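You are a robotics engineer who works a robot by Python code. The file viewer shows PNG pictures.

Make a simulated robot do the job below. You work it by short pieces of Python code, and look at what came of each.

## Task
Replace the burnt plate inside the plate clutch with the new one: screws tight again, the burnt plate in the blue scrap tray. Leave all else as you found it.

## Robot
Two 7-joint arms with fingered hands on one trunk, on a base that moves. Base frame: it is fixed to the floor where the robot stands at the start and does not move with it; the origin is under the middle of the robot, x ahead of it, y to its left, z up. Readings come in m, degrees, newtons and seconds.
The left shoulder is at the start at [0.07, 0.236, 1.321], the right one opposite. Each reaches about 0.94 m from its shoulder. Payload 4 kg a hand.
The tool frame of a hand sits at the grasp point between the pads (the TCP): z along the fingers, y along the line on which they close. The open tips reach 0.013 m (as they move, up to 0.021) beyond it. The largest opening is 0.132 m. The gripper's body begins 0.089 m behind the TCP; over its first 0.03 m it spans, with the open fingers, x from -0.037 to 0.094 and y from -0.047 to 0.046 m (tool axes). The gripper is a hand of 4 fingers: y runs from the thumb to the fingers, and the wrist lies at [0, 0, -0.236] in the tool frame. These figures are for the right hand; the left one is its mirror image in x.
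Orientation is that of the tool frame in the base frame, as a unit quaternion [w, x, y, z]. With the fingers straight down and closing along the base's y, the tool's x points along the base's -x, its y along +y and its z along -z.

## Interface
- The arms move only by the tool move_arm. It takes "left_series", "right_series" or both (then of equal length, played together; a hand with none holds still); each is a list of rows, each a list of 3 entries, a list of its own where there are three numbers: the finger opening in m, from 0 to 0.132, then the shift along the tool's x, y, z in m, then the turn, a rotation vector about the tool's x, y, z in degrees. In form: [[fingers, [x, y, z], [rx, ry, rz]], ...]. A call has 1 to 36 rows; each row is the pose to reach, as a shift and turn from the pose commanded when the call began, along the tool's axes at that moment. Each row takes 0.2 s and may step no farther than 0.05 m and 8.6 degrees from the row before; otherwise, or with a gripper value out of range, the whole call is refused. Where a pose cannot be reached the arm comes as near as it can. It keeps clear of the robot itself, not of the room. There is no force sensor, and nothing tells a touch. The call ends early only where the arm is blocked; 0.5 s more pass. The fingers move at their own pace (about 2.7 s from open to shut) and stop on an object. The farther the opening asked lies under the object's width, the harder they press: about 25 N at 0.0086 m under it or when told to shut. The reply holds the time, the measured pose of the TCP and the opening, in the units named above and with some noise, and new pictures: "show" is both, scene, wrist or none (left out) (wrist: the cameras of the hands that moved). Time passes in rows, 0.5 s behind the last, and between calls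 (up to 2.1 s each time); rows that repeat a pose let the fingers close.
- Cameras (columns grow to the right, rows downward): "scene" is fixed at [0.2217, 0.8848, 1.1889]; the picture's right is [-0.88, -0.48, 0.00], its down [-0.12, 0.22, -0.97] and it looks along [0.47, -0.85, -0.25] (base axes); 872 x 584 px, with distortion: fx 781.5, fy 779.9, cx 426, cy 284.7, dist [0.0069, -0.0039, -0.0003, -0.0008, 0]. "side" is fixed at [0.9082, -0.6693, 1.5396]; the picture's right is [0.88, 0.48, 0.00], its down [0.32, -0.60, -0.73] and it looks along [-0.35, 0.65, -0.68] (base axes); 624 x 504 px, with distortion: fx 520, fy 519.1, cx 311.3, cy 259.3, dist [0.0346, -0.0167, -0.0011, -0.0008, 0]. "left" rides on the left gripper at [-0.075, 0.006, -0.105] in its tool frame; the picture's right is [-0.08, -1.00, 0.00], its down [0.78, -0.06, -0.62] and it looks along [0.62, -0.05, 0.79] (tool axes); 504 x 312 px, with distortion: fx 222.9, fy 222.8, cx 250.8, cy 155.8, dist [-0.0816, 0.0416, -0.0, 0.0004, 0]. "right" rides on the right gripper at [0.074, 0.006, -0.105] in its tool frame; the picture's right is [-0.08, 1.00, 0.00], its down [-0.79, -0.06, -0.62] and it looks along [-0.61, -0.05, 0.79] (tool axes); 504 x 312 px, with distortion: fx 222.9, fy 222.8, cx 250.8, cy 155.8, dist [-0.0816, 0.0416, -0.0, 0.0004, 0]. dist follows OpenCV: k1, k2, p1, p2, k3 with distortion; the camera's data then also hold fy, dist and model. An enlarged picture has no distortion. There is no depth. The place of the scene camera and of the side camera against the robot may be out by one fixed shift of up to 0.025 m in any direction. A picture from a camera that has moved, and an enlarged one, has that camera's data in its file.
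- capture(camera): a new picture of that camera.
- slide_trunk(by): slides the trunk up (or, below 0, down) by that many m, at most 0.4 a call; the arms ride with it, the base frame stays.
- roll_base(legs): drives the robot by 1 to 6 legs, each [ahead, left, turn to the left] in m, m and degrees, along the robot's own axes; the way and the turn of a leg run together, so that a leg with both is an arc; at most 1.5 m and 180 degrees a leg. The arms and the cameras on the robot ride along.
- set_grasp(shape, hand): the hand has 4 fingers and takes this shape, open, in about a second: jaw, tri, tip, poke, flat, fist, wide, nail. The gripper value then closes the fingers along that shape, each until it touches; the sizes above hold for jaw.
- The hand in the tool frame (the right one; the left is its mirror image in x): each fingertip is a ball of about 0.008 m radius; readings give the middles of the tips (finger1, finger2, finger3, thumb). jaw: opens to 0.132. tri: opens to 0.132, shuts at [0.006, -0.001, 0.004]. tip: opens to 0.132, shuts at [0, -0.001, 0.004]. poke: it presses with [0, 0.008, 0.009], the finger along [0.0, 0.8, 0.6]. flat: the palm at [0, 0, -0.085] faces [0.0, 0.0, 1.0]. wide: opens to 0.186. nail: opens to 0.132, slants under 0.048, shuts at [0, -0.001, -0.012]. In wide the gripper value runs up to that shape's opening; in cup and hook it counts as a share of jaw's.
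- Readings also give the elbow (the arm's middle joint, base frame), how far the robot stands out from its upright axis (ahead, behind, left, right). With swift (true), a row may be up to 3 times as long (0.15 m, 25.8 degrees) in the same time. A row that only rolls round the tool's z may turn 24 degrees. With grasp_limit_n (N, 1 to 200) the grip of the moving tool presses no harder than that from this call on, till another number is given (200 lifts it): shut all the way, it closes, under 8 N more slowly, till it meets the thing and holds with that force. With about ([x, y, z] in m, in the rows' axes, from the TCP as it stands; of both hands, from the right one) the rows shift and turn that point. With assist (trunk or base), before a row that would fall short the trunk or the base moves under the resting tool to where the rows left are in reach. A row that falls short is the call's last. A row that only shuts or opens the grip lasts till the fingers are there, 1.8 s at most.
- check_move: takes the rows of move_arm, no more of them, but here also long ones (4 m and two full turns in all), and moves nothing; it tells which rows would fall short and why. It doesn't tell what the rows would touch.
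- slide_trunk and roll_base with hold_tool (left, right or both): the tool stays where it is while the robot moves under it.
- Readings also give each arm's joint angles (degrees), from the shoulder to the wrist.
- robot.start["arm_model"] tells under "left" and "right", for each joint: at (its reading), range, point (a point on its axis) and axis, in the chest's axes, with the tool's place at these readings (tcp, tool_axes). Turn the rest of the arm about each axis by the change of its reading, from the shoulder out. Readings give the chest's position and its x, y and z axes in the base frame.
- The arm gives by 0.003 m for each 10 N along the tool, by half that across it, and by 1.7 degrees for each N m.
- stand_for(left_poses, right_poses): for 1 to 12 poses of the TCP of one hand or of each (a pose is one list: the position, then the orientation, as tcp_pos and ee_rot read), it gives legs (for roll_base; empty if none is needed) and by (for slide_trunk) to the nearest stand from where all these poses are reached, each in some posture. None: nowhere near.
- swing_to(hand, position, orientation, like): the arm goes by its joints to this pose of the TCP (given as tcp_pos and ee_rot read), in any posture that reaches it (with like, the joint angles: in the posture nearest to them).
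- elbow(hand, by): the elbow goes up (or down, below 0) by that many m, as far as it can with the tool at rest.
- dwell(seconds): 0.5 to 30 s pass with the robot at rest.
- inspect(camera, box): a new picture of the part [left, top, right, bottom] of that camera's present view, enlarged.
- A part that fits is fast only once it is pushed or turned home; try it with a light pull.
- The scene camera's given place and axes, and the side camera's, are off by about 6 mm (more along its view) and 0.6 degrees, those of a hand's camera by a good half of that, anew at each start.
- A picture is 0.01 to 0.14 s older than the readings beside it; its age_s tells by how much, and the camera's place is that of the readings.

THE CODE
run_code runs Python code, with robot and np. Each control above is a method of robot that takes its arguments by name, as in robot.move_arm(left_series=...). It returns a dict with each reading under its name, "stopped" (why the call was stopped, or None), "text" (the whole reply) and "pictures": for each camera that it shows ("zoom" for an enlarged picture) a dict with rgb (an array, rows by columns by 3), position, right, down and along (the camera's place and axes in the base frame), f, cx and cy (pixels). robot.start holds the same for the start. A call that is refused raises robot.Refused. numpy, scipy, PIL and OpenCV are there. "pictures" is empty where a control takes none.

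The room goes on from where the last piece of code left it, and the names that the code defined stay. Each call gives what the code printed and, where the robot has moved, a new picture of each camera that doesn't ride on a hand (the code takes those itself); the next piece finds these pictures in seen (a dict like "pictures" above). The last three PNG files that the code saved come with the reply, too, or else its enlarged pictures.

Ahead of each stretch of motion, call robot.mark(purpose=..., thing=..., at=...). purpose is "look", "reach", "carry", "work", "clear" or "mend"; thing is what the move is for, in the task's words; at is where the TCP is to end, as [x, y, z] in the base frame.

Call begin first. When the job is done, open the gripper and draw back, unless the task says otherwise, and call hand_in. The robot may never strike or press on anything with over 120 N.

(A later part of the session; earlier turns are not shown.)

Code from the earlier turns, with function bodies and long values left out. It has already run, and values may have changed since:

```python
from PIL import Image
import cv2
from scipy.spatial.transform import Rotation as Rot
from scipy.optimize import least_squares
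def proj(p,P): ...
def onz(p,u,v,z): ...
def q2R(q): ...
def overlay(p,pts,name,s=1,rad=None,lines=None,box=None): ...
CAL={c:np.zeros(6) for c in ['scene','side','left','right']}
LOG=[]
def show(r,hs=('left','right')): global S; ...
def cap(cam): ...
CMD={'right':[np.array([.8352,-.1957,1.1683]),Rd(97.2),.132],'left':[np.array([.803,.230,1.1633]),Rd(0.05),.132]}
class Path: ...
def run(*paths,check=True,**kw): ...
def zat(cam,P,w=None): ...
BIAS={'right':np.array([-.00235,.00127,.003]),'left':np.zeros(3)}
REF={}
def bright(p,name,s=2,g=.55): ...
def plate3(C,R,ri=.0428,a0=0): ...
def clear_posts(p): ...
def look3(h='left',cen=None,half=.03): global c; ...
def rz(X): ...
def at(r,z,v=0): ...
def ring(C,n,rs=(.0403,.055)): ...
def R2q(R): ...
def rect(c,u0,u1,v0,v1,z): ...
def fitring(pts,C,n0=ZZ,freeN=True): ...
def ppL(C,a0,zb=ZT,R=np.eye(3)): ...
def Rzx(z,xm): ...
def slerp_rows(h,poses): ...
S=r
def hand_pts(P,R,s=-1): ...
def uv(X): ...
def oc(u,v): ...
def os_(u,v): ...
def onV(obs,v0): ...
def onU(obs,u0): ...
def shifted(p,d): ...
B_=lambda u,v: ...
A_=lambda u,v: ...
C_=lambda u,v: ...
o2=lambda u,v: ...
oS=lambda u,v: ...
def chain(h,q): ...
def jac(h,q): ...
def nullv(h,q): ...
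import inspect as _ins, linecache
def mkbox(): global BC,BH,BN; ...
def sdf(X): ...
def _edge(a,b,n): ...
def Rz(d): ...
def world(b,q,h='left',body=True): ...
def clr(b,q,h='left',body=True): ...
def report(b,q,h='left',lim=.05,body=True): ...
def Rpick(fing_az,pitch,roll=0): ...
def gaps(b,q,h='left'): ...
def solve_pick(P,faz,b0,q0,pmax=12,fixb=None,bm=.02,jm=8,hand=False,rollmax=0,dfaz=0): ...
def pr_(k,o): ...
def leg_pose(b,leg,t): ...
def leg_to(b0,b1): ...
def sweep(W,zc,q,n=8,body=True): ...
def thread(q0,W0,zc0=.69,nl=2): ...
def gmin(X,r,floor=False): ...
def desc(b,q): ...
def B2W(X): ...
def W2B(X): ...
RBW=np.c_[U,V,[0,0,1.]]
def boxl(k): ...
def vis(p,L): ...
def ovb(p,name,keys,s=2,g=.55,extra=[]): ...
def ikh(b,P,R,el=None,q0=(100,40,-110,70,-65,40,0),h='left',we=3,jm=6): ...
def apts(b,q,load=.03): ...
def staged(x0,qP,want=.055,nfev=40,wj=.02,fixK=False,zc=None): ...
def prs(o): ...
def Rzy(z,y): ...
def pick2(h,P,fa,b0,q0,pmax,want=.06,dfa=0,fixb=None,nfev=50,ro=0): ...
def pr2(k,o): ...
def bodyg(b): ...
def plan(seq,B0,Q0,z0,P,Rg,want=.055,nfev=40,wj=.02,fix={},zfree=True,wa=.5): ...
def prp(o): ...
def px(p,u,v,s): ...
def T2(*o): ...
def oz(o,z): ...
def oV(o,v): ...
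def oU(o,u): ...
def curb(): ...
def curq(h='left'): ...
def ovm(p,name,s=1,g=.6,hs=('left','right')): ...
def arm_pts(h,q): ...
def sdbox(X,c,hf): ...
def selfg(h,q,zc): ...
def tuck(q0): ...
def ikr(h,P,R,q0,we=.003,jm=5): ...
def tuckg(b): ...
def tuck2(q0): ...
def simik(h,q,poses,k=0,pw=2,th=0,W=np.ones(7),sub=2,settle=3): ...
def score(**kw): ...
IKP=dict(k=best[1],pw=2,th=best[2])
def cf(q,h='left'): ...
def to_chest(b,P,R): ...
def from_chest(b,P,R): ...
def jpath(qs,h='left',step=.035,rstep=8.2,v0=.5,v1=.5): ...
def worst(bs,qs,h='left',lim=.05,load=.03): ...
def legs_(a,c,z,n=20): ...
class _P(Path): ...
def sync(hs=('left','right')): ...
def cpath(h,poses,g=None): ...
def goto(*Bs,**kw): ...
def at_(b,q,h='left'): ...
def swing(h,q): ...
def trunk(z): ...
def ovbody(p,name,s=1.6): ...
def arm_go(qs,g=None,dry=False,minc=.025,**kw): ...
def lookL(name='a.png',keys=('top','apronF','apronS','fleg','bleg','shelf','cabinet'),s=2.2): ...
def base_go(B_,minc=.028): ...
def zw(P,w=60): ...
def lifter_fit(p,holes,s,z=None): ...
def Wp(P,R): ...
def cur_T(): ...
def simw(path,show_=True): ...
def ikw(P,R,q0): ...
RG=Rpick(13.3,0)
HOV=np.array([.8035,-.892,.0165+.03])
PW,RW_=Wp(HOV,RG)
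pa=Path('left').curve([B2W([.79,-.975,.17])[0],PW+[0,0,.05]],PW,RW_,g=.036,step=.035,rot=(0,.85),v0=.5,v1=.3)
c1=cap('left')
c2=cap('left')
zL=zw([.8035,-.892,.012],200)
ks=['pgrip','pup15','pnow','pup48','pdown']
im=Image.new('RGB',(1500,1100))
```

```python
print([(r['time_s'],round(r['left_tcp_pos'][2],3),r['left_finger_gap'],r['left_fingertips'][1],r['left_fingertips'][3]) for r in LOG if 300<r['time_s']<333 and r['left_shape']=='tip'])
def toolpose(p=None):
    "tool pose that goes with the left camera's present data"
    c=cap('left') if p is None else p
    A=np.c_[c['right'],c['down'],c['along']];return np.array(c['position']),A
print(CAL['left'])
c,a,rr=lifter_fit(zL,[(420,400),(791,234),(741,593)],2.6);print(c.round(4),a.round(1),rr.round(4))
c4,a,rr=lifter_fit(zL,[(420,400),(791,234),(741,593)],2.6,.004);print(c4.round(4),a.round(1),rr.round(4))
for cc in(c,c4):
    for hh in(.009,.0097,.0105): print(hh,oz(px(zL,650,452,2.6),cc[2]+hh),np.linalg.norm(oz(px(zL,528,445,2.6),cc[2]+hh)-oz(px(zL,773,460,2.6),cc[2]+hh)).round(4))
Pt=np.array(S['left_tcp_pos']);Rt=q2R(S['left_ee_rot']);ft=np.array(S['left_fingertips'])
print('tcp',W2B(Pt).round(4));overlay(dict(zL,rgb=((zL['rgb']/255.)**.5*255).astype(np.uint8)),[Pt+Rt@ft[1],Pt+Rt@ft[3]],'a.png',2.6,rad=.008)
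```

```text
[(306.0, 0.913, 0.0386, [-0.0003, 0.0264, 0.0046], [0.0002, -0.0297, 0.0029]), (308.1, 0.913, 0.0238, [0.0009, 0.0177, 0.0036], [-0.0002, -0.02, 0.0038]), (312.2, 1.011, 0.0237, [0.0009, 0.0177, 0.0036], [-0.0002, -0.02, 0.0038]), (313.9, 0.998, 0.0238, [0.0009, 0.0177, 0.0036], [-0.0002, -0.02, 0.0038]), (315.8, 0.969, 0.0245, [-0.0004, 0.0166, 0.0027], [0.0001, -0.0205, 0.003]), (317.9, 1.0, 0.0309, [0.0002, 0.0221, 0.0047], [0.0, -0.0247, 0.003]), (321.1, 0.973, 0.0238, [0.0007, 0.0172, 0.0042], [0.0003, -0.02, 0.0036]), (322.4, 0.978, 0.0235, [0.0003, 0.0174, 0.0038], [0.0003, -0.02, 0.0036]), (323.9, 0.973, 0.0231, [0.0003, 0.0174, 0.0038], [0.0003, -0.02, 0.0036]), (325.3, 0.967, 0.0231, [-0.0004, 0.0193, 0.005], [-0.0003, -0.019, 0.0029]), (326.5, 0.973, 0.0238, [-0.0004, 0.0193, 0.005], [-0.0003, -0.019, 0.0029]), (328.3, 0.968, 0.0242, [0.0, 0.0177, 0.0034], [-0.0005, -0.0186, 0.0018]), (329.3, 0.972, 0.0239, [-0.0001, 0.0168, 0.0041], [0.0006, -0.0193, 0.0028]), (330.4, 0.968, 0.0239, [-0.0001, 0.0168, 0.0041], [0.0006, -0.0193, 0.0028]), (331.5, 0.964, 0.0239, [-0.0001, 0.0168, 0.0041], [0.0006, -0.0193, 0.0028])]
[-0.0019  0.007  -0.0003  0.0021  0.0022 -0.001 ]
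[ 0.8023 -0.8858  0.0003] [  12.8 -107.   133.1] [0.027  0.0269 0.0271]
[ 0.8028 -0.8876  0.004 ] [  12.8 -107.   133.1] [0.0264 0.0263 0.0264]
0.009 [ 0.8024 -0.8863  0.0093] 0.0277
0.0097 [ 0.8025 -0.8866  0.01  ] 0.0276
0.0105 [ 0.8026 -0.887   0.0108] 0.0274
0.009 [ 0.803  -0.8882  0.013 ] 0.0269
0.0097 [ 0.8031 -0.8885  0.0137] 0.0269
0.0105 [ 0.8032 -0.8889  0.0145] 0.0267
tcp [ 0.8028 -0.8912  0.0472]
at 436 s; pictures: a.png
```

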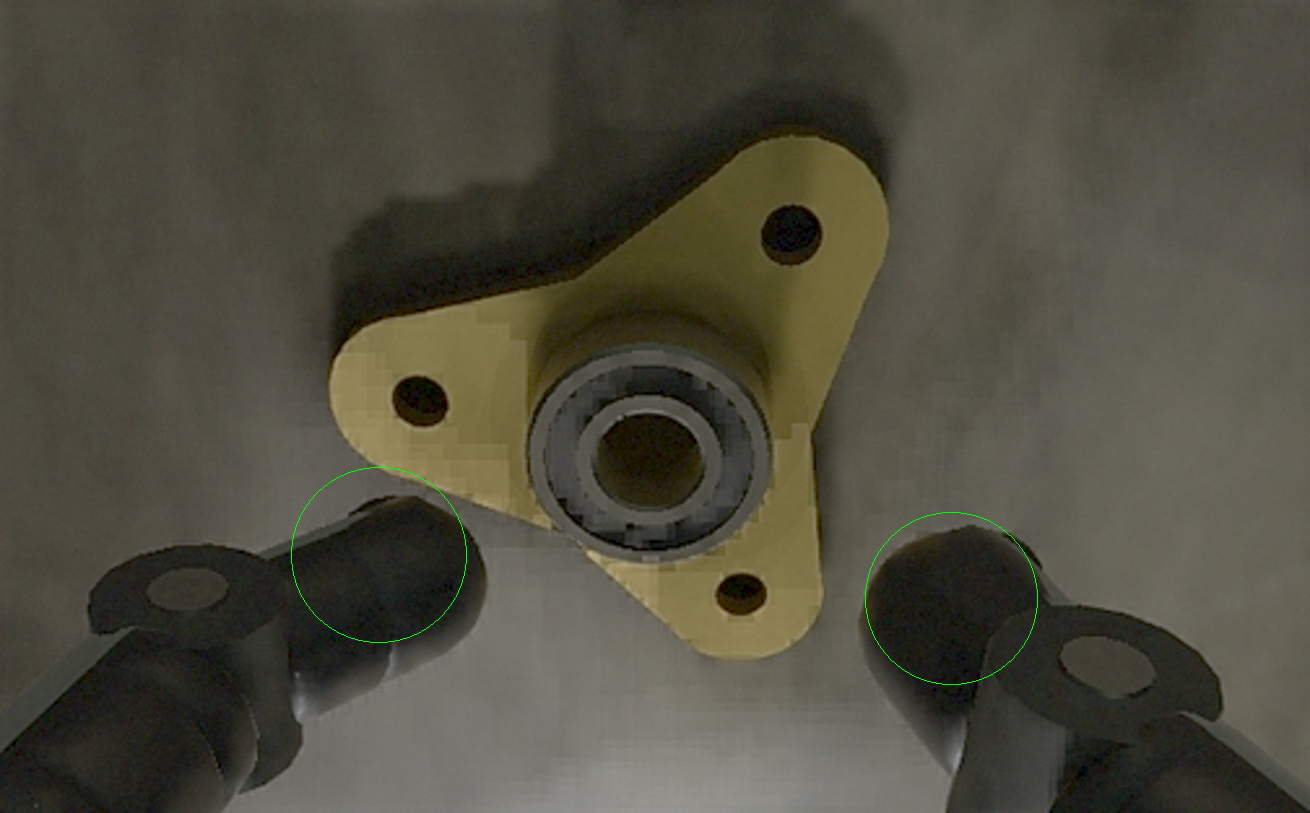

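```python
for r in LOG:
    if r['left_shape']=='nail': print(r['time_s'],r['left_finger_gap'],np.round(np.array(r['left_fingertips'])[[1,3,0,2]][:,1:]*1000,1).tolist(),round(r['left_tcp_pos'][2],3))
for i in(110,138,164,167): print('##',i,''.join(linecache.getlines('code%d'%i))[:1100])
```

```text
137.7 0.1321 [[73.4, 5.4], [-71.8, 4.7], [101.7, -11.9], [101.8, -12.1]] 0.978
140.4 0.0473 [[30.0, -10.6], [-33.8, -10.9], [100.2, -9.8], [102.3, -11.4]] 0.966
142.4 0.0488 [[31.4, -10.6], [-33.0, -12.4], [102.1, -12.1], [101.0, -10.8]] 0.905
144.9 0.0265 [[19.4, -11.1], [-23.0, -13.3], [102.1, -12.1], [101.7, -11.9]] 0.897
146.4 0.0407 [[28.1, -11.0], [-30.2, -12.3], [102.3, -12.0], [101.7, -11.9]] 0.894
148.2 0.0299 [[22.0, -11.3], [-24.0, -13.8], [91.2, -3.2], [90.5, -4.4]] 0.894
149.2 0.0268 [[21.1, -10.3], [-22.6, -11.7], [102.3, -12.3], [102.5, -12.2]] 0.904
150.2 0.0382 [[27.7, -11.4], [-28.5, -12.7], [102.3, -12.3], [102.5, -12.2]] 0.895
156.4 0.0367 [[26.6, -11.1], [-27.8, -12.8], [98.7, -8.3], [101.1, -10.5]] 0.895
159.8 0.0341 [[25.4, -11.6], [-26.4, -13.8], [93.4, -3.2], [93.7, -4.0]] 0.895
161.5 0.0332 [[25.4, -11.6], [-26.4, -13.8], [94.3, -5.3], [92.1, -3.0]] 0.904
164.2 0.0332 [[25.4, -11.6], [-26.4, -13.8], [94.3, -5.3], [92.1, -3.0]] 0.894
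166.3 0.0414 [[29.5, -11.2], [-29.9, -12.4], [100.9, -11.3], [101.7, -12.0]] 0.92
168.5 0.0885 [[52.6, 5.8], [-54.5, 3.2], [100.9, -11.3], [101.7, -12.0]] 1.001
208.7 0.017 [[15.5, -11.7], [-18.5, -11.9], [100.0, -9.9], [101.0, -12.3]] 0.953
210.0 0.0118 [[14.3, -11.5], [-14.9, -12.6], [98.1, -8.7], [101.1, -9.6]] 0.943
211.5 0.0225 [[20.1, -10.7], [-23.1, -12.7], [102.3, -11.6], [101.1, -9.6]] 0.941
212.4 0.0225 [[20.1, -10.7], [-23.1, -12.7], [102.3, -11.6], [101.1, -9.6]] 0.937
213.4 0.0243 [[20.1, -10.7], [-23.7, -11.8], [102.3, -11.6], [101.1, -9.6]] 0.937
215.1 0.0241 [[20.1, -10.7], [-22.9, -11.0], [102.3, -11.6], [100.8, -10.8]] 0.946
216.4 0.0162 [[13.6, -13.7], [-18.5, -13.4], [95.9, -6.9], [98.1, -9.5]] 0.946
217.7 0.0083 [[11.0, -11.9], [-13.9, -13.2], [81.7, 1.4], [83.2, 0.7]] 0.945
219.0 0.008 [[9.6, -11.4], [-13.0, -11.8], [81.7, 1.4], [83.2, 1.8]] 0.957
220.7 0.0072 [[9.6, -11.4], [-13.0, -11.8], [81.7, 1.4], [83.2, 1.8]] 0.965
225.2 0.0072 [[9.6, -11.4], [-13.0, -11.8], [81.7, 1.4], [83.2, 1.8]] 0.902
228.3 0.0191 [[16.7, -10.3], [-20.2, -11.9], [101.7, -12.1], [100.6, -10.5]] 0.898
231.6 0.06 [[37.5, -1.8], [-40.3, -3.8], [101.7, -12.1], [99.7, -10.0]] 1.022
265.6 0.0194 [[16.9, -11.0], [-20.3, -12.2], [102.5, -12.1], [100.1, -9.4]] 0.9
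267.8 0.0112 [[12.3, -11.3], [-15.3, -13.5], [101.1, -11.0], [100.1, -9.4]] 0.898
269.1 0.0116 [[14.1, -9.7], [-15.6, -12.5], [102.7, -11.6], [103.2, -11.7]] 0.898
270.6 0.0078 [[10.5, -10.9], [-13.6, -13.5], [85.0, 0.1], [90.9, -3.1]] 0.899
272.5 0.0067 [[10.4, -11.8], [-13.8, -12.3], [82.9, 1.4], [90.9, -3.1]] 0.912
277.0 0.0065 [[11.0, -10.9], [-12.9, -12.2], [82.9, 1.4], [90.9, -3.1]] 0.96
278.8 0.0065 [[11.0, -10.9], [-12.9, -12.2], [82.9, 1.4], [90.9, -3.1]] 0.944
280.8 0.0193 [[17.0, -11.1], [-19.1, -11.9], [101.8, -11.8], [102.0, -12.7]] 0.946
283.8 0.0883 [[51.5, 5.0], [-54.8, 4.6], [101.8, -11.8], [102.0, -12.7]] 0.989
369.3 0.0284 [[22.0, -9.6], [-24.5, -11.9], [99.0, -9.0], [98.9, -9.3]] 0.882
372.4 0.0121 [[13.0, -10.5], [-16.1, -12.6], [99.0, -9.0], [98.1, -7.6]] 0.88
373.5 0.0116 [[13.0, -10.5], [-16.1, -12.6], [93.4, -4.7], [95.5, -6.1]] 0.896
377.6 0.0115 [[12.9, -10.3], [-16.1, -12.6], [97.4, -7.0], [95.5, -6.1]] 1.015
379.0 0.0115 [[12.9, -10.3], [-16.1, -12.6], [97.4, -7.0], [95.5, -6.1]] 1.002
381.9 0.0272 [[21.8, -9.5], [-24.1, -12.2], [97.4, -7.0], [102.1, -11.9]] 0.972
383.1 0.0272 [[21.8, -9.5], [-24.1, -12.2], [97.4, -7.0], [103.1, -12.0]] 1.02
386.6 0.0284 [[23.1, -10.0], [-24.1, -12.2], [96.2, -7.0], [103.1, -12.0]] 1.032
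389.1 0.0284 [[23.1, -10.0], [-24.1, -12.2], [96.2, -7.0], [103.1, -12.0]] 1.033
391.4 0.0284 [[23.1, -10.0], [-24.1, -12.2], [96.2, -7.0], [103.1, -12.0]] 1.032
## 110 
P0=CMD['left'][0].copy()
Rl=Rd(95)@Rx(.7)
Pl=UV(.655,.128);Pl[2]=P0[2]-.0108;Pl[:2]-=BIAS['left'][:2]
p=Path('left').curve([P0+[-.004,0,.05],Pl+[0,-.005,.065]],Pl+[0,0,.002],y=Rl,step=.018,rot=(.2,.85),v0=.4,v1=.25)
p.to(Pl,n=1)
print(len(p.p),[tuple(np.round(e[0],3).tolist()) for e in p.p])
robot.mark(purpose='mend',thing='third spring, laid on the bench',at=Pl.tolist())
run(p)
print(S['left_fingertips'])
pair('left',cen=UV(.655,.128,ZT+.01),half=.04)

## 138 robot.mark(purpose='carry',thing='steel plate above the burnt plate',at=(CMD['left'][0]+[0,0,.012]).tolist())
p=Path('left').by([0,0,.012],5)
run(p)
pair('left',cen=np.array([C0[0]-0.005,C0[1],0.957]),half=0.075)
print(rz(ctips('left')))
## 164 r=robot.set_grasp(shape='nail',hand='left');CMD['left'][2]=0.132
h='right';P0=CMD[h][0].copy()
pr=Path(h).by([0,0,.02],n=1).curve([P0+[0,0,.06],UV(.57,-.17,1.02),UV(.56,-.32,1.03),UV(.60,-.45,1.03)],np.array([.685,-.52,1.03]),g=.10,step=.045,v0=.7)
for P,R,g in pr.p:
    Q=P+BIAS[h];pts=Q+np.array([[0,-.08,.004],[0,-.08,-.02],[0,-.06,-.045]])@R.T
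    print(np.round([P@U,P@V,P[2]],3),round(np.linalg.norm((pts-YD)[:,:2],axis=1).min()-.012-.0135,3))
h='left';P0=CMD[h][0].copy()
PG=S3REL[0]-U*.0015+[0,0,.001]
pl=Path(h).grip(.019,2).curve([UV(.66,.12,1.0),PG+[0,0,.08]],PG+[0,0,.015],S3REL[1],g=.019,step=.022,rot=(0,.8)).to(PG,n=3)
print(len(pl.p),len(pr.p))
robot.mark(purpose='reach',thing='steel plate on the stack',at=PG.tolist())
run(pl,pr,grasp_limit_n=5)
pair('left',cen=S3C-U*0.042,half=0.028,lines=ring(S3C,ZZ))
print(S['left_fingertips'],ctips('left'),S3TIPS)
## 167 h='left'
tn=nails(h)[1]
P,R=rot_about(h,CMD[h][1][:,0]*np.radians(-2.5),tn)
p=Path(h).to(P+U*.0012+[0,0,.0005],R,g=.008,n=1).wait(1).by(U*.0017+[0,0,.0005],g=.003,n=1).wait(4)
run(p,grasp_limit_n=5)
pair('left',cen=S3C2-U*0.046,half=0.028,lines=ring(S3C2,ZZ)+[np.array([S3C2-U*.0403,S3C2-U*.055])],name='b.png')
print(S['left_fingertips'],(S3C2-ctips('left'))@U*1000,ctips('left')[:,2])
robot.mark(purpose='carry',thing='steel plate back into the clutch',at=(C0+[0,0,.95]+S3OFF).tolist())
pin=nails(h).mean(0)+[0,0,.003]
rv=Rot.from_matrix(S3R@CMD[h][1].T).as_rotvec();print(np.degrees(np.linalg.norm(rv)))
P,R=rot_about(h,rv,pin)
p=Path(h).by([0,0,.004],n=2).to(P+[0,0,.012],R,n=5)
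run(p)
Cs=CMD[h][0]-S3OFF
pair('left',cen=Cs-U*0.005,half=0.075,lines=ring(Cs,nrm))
at 436 s; pictures: none, as the robot has not moved
```

```python
MP=np.array([-.075,.006,-.105]);_al=np.array([.075,-.006,.095]);_al/=np.linalg.norm(_al);_ri=np.array([-.006,-.075,0]);_ri/=np.linalg.norm(_ri);MA=np.c_[_ri,np.cross(_al,_ri),_al]
def camtool():
    c=cap('left');A=np.c_[c['right'],c['down'],c['along']];u_,_,v_=np.linalg.svd(A);R=(u_@v_)@MA.T;return np.array(c['position'])-R@MP,R
def tz(P,w=160):
    "zoom of the left camera on a tool-frame point, with its data in the tool frame"
    P0,R=camtool();p=zat('left',P0+R@np.array(P,float),w);q=dict(p);q['position']=R.T@(p['position']-P0)
    for k in('right','down','along'): q[k]=R.T@p[k]
    return q
def gam(p,g=.55): return dict(p,rgb=((p['rgb']/255.)**g*255).astype(np.uint8))
def sph(p,c,r):
    d=np.array(c)-p['position'];L=np.linalg.norm(d);d=d/L;a=np.cross(d,[0,1,.01]);a/=np.linalg.norm(a);b=np.cross(d,a);t=np.linspace(0,2*np.pi,40)[:,None]
    return c-d*r*r/L+(a*np.cos(t)+b*np.sin(t))*r*np.sqrt(1-(r/L)**2)
P0,R0_=camtool();print(P0-Pt,np.degrees(Rot.from_matrix(Rt.T@R0_).as_rotvec()).round(2))
zt=tz([0,0,.02],200)
overlay(gam(zt),[],'a.png',2.6,lines=[sph(zt,np.array([0,.0257,.0045]),.008),sph(zt,np.array([0,-.0273,.004]),.0093)])
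```

```text
[-0.0002  0.0024 -0.0015] [ 0.16 -0.37  0.14]
at 436 s; pictures: a.png
```

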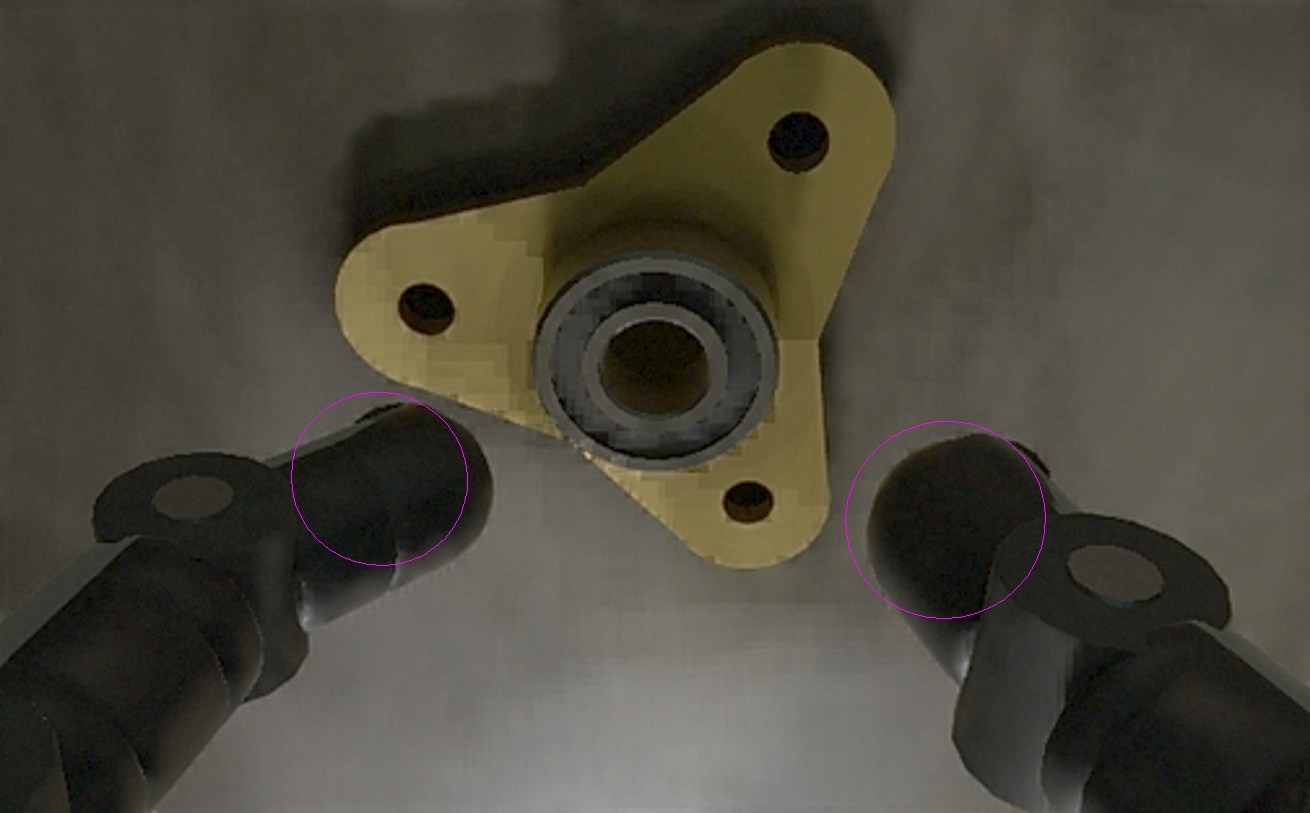

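```python
TOFF=-MA[:,0]*.00225-MA[:,1]*.001
_tz=tz
def tz(P,w=160): q=_tz(P,w);q['position']=q['position']+TOFF;return q
def lif_tool(p,holes,s,R=.027):
    "plate parallel to the tool's xy plane"
    def f(zz):
        H=np.array([onz(*px(p,u,v,s),zz) for u,v in holes]);return H,np.mean([np.linalg.norm(H[i]-H[i-1]) for i in range(3)])
    zz=.03
    for i in range(6): H,d=f(zz);zz=p['position'][2]+(zz-p['position'][2])*(R*3**.5/d)
    H,d=f(zz);c=H.mean(0);return c,np.degrees(np.arctan2(H[:,1]-c[1],H[:,0]-c[0])),np.linalg.norm(H-c,axis=1)
zt['position']=zt['position']+TOFF
c,a,rr=lif_tool(zt,[(426,308),(798,141),(747,501)],2.6);print(c*1000,a,rr*1000)
print('tip',onz(*px(zt,335,300,2.6),c[2])*1000,'notch',onz(*px(zt,820,338,2.6),c[2])*1000)
def tmove(d,rv=(0,0,0),g=None,n=1,pa=None,about=(0,0,0)):
    "shift and turn in the tool's own axes"
    pa=pa or Path('left');P,R,_=pa.last;Q=Rot.from_rotvec(np.radians(rv)).as_matrix();ab=np.array(about,float)
    return pa.to(P+R@(np.array(d,float)+ab-Q@ab),R@Q,g,n=n)
floor_z=c[2]+.004
d=np.array([c[0],c[1]+.009+.0012,floor_z+.0007-.007]);print(d*1000,a[0]-90)
r=robot.set_grasp(shape='nail',hand='left');show(r,['left']);CMD['left'][2]=.132
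robot.mark(purpose='mend',thing='fallen lifter: nails either side of the plate',at=(CMD['left'][0]+CMD['left'][1]@d).tolist())
pa=tmove([d[0]*.6,d[1]*.6,d[2]*.35],(0,0,(a[0]-90)*.6),g=.052,n=4)
for e in pa.p: e[2]=.052
pa.to(CMD['left'][0]+CMD['left'][1]@d,CMD['left'][1]@Rz(a[0]-90),n=5)
simw(pa);run(pa);print(S['left_fingertips'])
zt=tz([0,0,.0],200);ft=np.array(S['left_fingertips'])
overlay(gam(zt),[],'a.png',2.8,lines=[sph(zt,ft[1]*[0,1,1],.008),sph(zt,ft[3]*[0,1,1],.0093)])
```

```text
[ 2.5705  2.5476 46.0347] [  90.5183 -149.5825  -29.4669] [26.9685 27.004  27.0274]
tip [ 2.1726 40.001  46.0347] notch [  2.4058 -16.8279  46.0347]
[ 2.5705 12.7476 43.7347] 0.5183112729137349
t 436.5 stopped None
left [ 0.9071 -0.7847  0.0467] yaw -69.6 z [-0.0033  0.0023 -1.    ] gap 0.1322 [70, 44, -127, 55, -39, 13, -138]
rows 9 pred [  62.   39. -125.   43.  -35.   18. -141.] fing-backwall:35 ua-fleg:39 ua-poster:42
t 439.5 stopped None
left [ 0.9185 -0.7768  0.0031] yaw -69.6 z [-0.0033  0.0023 -1.    ] gap 0.052 [62, 39, -127, 43, -34, 18, -138]
 rows 9 reading-cmd mm [-0.8  1.4  0.3]
[[-0.0227, 0.1011, -0.0117], [0.0003, 0.0347, -0.0079], [0.022, 0.1013, -0.0108], [0.0, -0.0363, -0.0097]]
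at 440 s; pictures: scene, side, a.png
```

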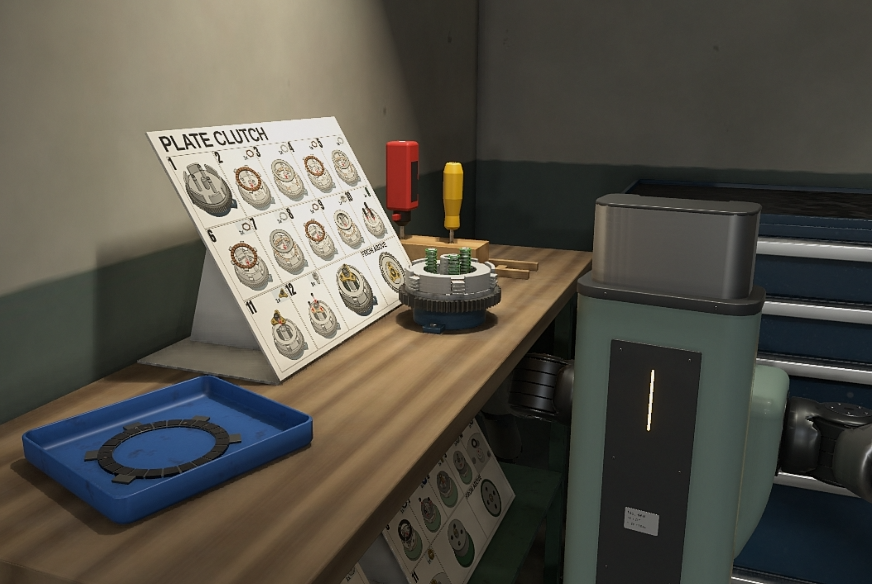

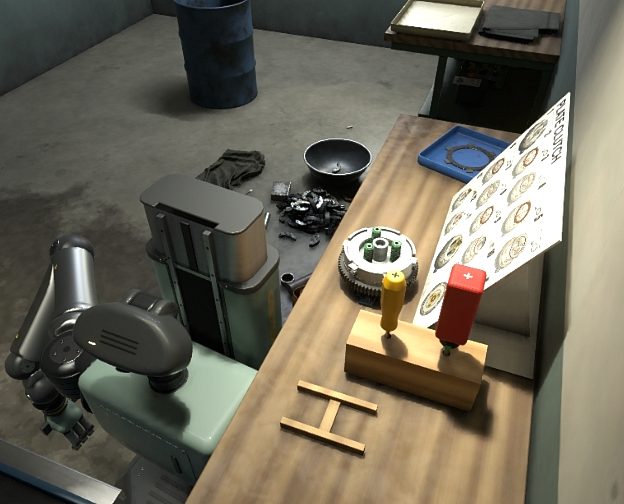

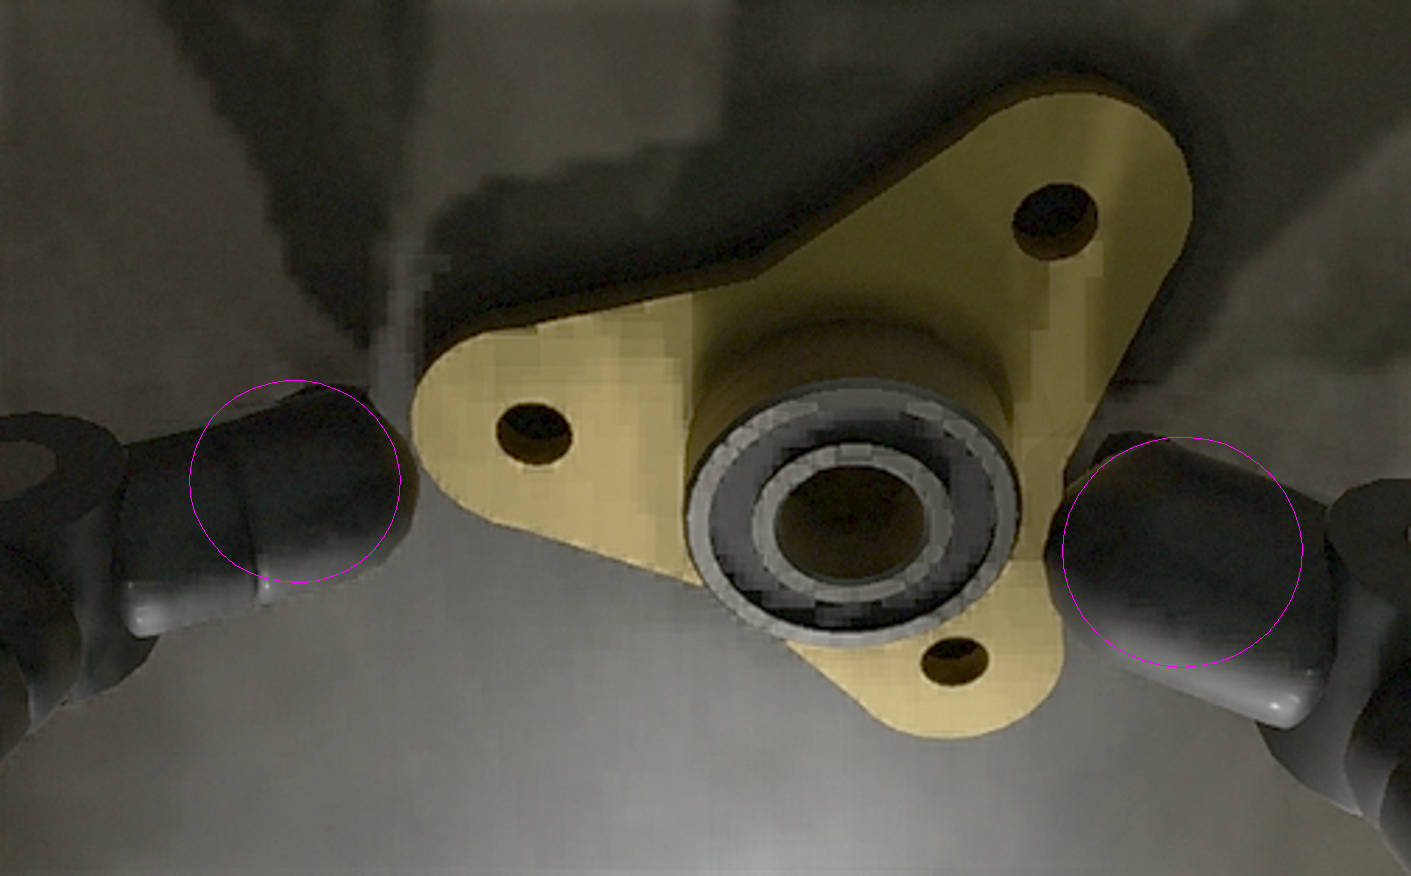

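```python
c1,a1_,rr=lif_tool(zt,[(534,434),(1055,222),(954,661)],2.8);print(c1*1000,a1_,rr*1000)
print('tip',onz(*px(zt,411,415,2.8),c1[2])*1000,'notch',onz(*px(zt,1064,466,2.8),c1[2])*1000)
print('moved by',(c-c1)*1000,'commanded',d*1000)
for nm,(u,v) in dict(fn=(368,392),tn=(1108,437)).items(): print(nm,onz(*px(zt,u,v,2.8),.002)*1000)
z1=tz([0,.028,.002],60);z2=tz([0,-.028,.002],60)
im=Image.new('RGB',(1512,470))
for i,z in enumerate((z1,z2)): im.paste(Image.fromarray(gam(z,.45)['rgb']).resize((756,470),Image.BICUBIC),(756*i,0))
im.save('a.png')
```

```text
[ 1.4026 -9.989   2.8391] [  90.0388 -150.0327  -30.0705] [27.0103 26.9702 27.0195]
tip [ 0.2664 27.4511  2.8391] notch [  1.0421 -29.1838   2.8391]
moved by [ 1.1679 12.5366 43.1956] commanded [ 2.5705 12.7476 43.7347]
fn [-2.337  30.7503  2.    ]
tn [ -2.8502 -32.019    2.    ]
at 440 s; pictures: a.png
```

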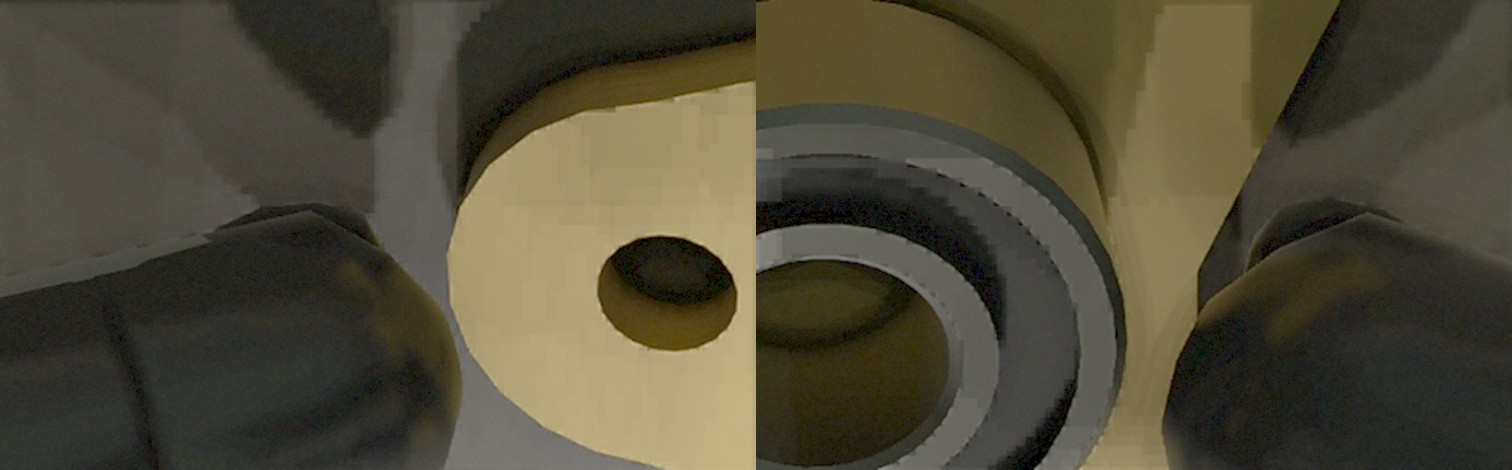

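```python
robot.mark(purpose='mend',thing='fallen lifter: nails onto the floor',at=(CMD['left'][0]-[0,0,.01]).tolist())
pa=tmove([.0016,-.0002,.005],n=2);tmove([0,0,.0045],g=.0488,n=2,pa=pa)
run(pa,grasp_limit_n=5);print(S['left_fingertips'])
def three(name='a.png',ys=(.028,-.028),z=-.002,w=70,wide=200,g=.45):
    zt=tz([0,0,z],wide);im=Image.new('RGB',(1400,870+435));im.paste(Image.fromarray(gam(zt)['rgb']).resize((1400,870),Image.BICUBIC),(0,0))
    for i,y in enumerate(ys): im.paste(Image.fromarray(gam(tz([0,y,z],w),g)['rgb']).resize((700,435),Image.BICUBIC),(700*i,870))
    im.save(name);return zt
S3_=1400/504
zt=three()
```

```text
t 440.8 stopped None
left [ 0.9187 -0.7784 -0.0016] yaw -70.2 z [ 0.0012  0.0016 -1.    ] gap 0.0497 [61, 37, -128, 41, -33, 19, -139]
 rows 4 reading-cmd mm [ 0.1 -1.6  5.1]
[[-0.0228, 0.0973, -0.0077], [0.0002, 0.0323, -0.0103], [0.0233, 0.0973, -0.0063], [-0.0002, -0.0353, -0.0109]]
at 441 s; pictures: scene, side, a.png
```

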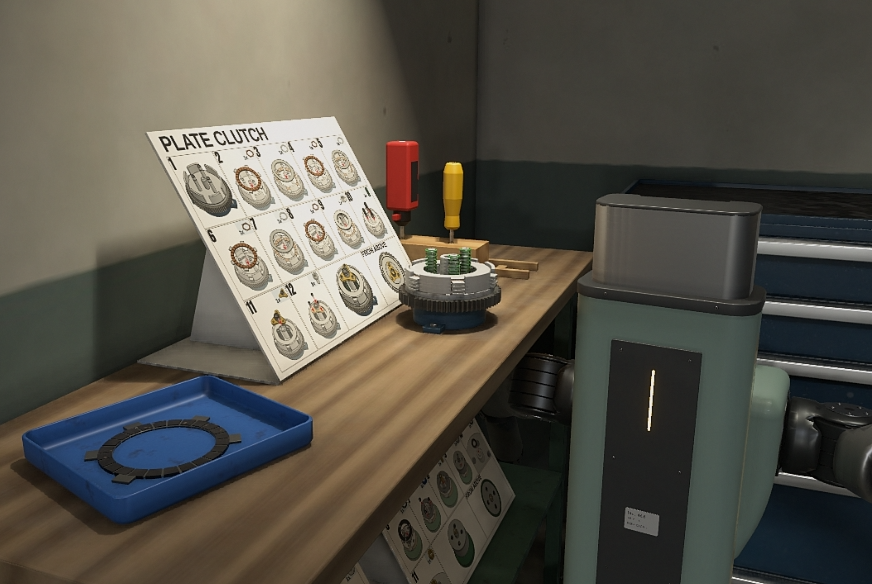

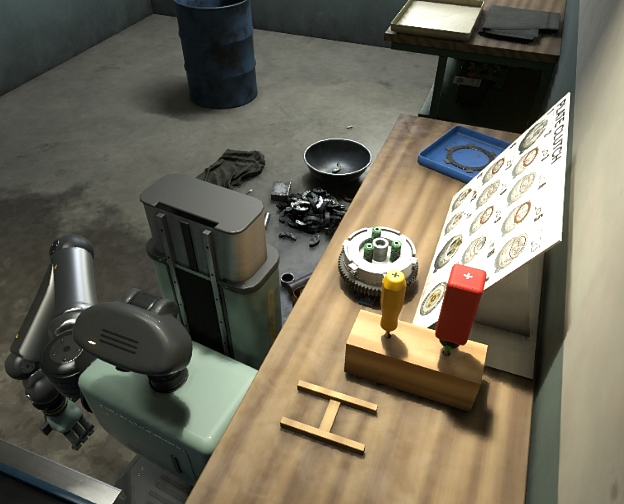

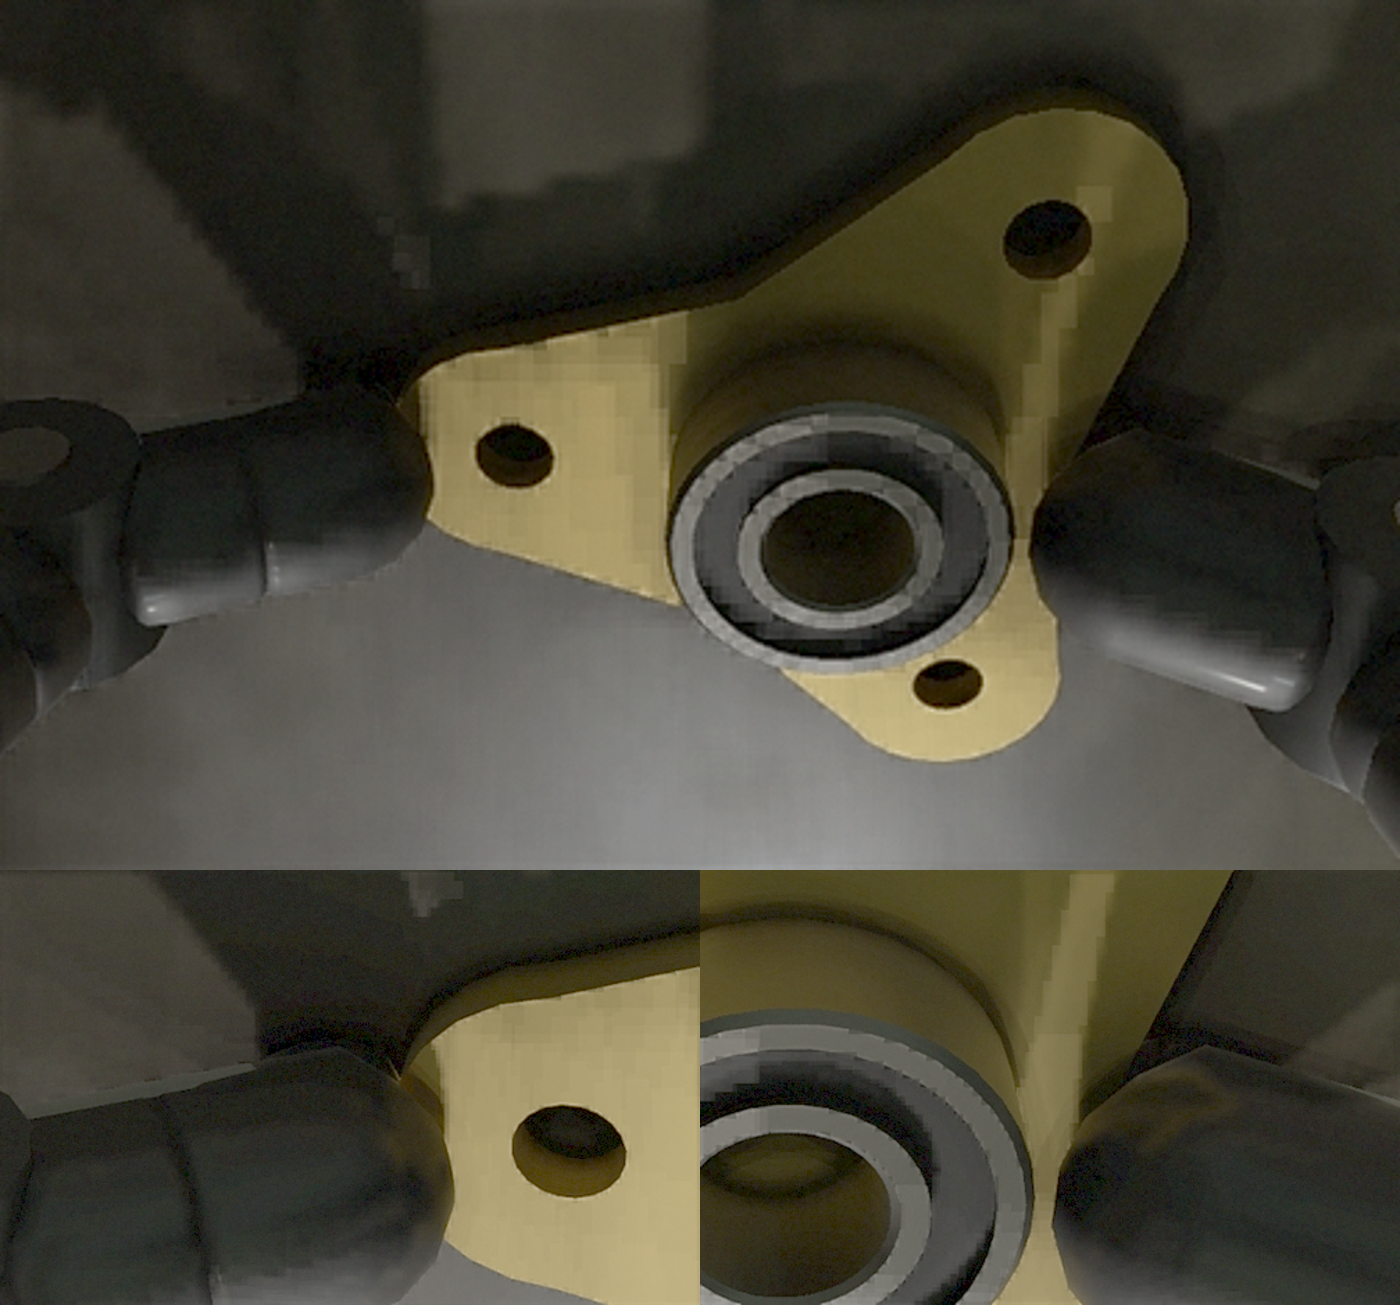

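```python
c2,a2_,rr=lif_tool(zt,[(514,455),(1047,239),(947,684)],S3_);print(c2*1000,a2_,rr*1000)
def lif_pnp(p,holes,top,s,x0=None):
    "full pose of the lifter from its three holes and the bearing's top centre"
    M=np.array([[0,.027,0],[-.02338,-.0135,0],[.02338,-.0135,0],[0,0,-.0095]]);obs=(np.array(list(holes)+[top],float)+.5)/s-.5
    f=lambda x:(proj(p,M@Rot.from_rotvec(x[3:]).as_matrix().T+x[:3])-obs).ravel()
    r=least_squares(f,np.array([0,-.01,0,0,0,0]) if x0 is None else x0,x_scale=[.001]*3+[.02]*3);print('pos',(r.x[:3]*1000).round(2),'rot',np.degrees(r.x[3:]).round(2),'res',np.abs(r.fun).max().round(2));return r.x
xl=lif_pnp(zt,[(514,455),(1047,239),(947,684)],(841,545),S3_)
```

```text
[ 1.2948 -9.2229 -3.1148] [  90.0656 -150.529   -30.2576] [26.9266 26.9124 27.1611]
pos [ 1.59 -9.29 -2.64] rot [ 0.31  0.61 -0.32] res 0.26
at 441 s; pictures: none, as the robot has not moved
```

```python
robot.mark(purpose='mend',thing='fallen lifter: shut the nails under it',at=(CMD['left'][0]+[0,0,.002]).tolist())
pa=tmove([.0005,0,-.002],n=1).wait(1).grip(.036,4)
run(pa,grasp_limit_n=5);print(S['left_fingertips'])
zt=three()
```

```text
t 442.3 stopped None
left [ 0.9192 -0.7763  0.0001] yaw -70.0 z [ 0.0162  0.0057 -0.9999] gap 0.0491 [62, 38, -128, 42, -34, 18, -138]
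 rows 6 reading-cmd mm [ 0.8 -0.   4.8]
[[-0.0227, 0.0941, -0.0046], [0.0005, 0.0312, -0.01], [0.023, 0.0931, -0.0042], [-0.0002, -0.0341, -0.0113]]
at 442 s; pictures: scene, side, a.png
```

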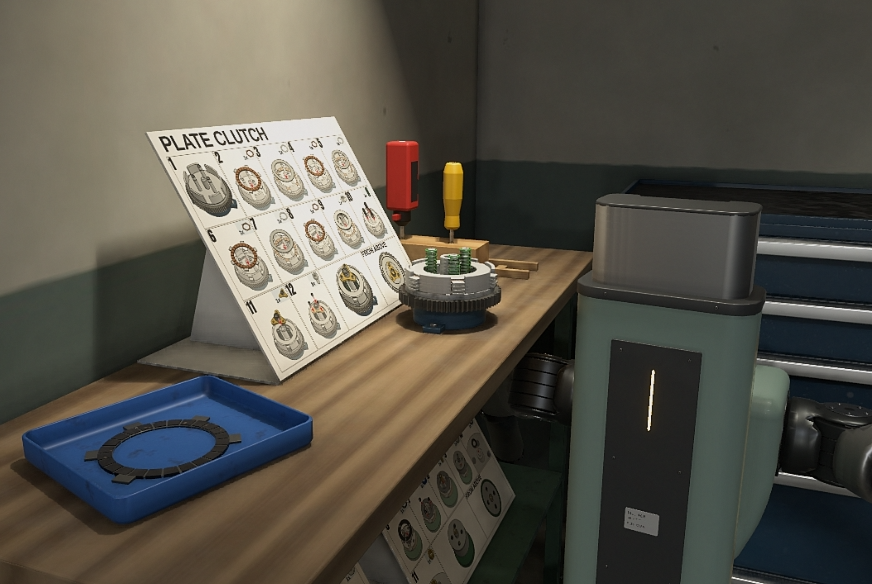

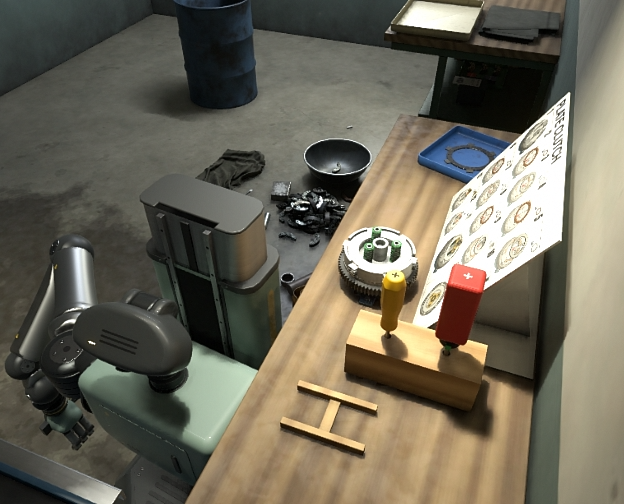

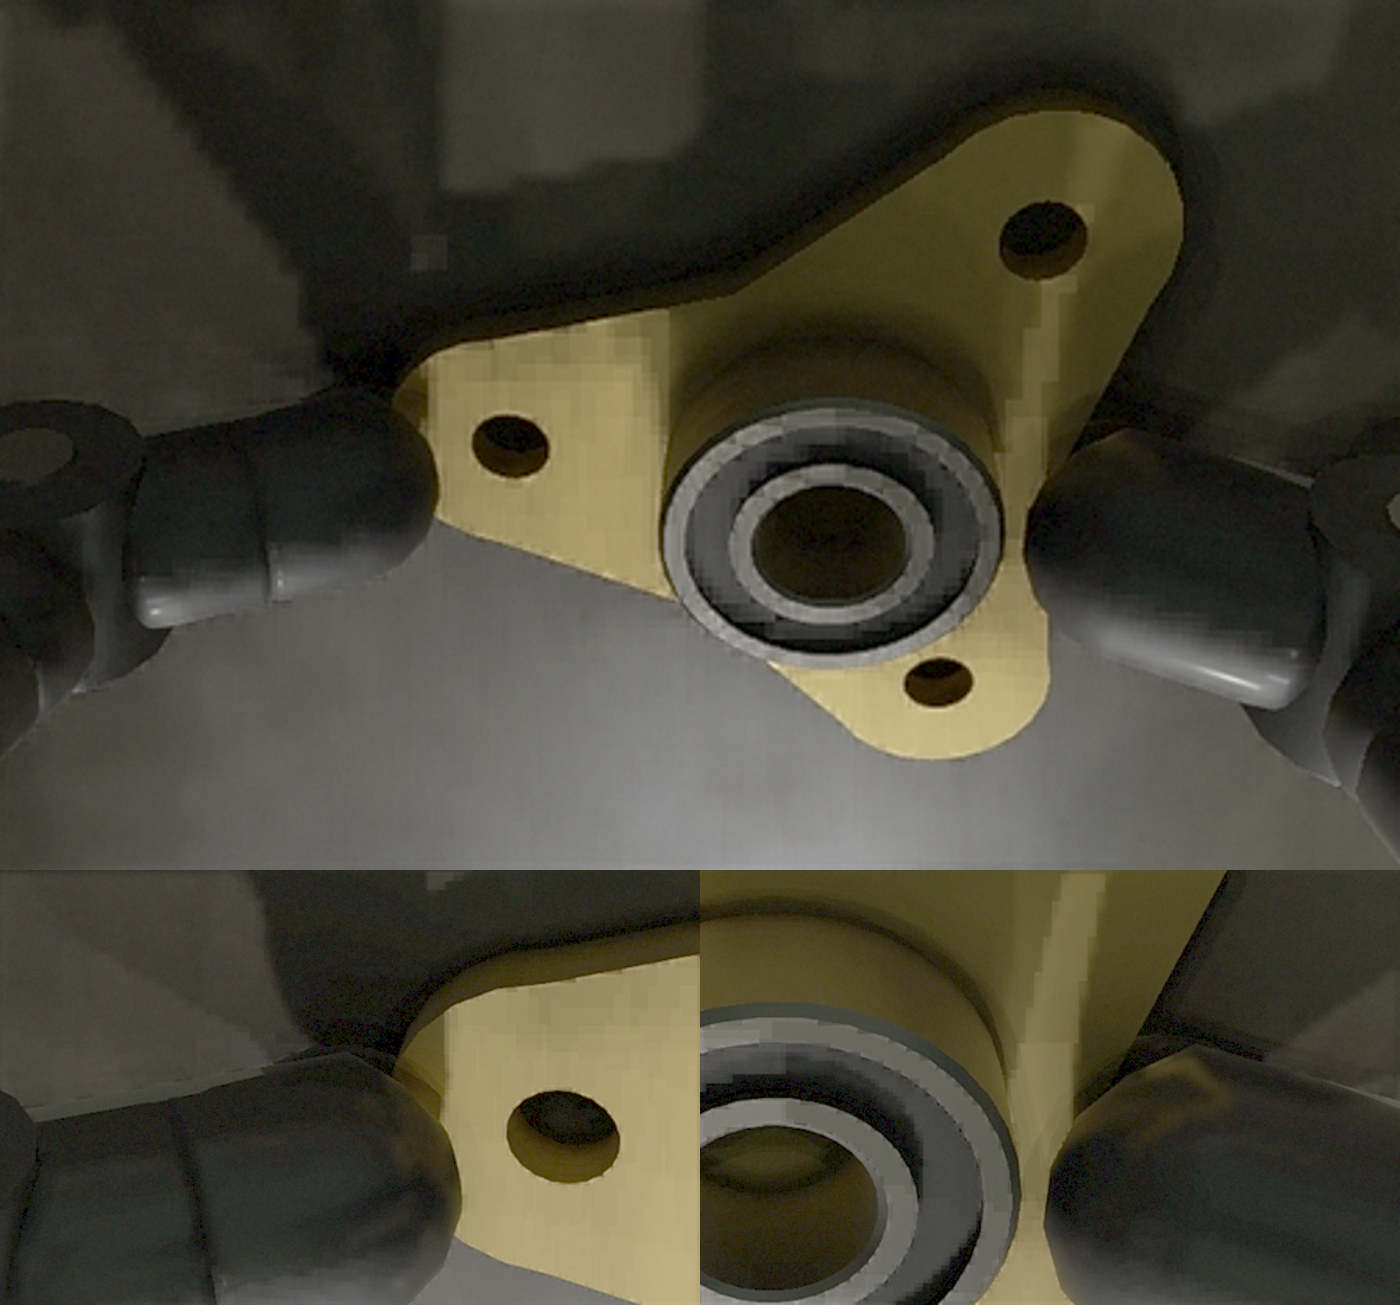

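```python
xl2=lif_pnp(zt,[(510,445),(1043,240),(938,682)],(832,540),S3_)
ft=np.array(S['left_fingertips']);Rt=q2R(S['left_ee_rot']);print('tips over the TCP level',((ft@Rt.T)[:,2]*1000).round(1),np.degrees(Rot.from_matrix(CMD['left'][1].T@Rt).as_rotvec()).round(2))
z1=tz([-.002,.027,-.001],36);z2=tz([-.002,-.028,-.001],36)
im=Image.new('RGB',(1512,470))
for i,z in enumerate((z1,z2)):
    x=z['rgb'].astype(float);x=cv2.GaussianBlur(x,(0,0),1.2);x=np.clip((x/x.mean())**.7*110,0,255).astype(np.uint8);im.paste(Image.fromarray(x).resize((756,470),Image.BICUBIC),(756*i,0))
im.save('a.png')
```

```text
pos [ 1.75 -8.82 -1.92] rot [1.33 0.5  0.38] res 0.35
tips over the TCP level [ 6.2 10.5  5.8 10.7] [-0.99 -0.01 -0.02]
at 442 s; pictures: a.png
```

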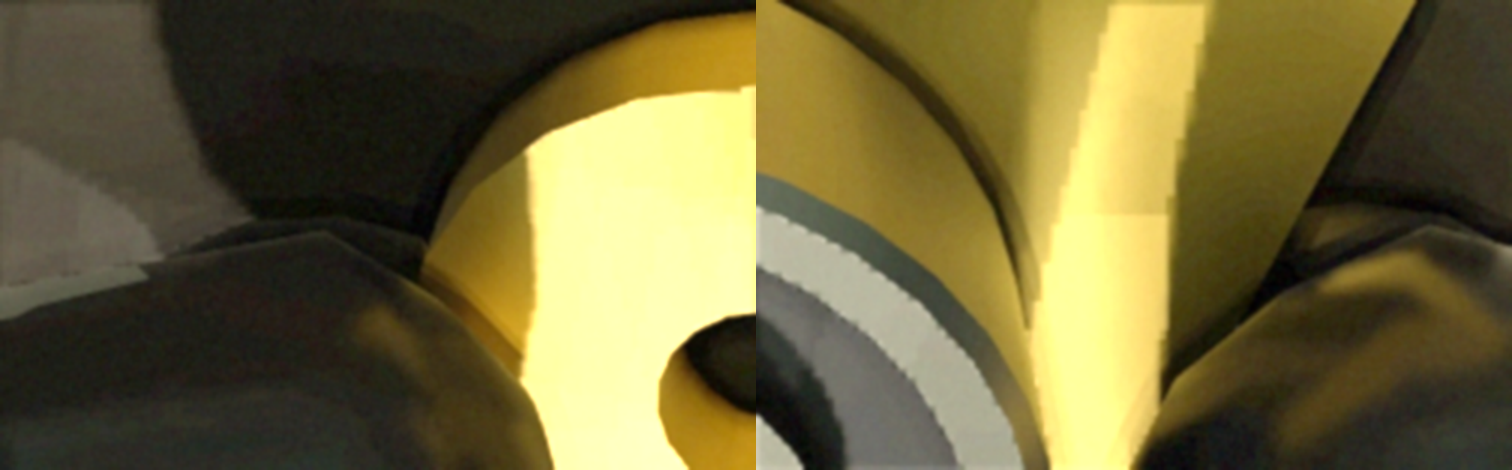

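```python
robot.mark(purpose='mend',thing='fallen lifter: lift it off the floor',at=(CMD['left'][0]+[0,0,.013]).tolist())
pa=tmove([0,0,-.013],n=4)
run(pa);print(S['left_fingertips'])
zt=three();H1=(S['time_s'],zt)
```

```text
t 443.5 stopped None
left [ 0.919  -0.7757  0.0093] yaw -70.2 z [-0.0005  0.0028 -1.    ] gap 0.0498 [64, 40, -127, 46, -34, 17, -139]
 rows 4 reading-cmd mm [0.6 0.6 1. ]
[[-0.0229, 0.082, 0.0005], [-0.0004, 0.0314, -0.0103], [0.0228, 0.0854, -0.0002], [-0.0002, -0.0341, -0.0113]]
at 444 s; pictures: scene, side, a.png
```

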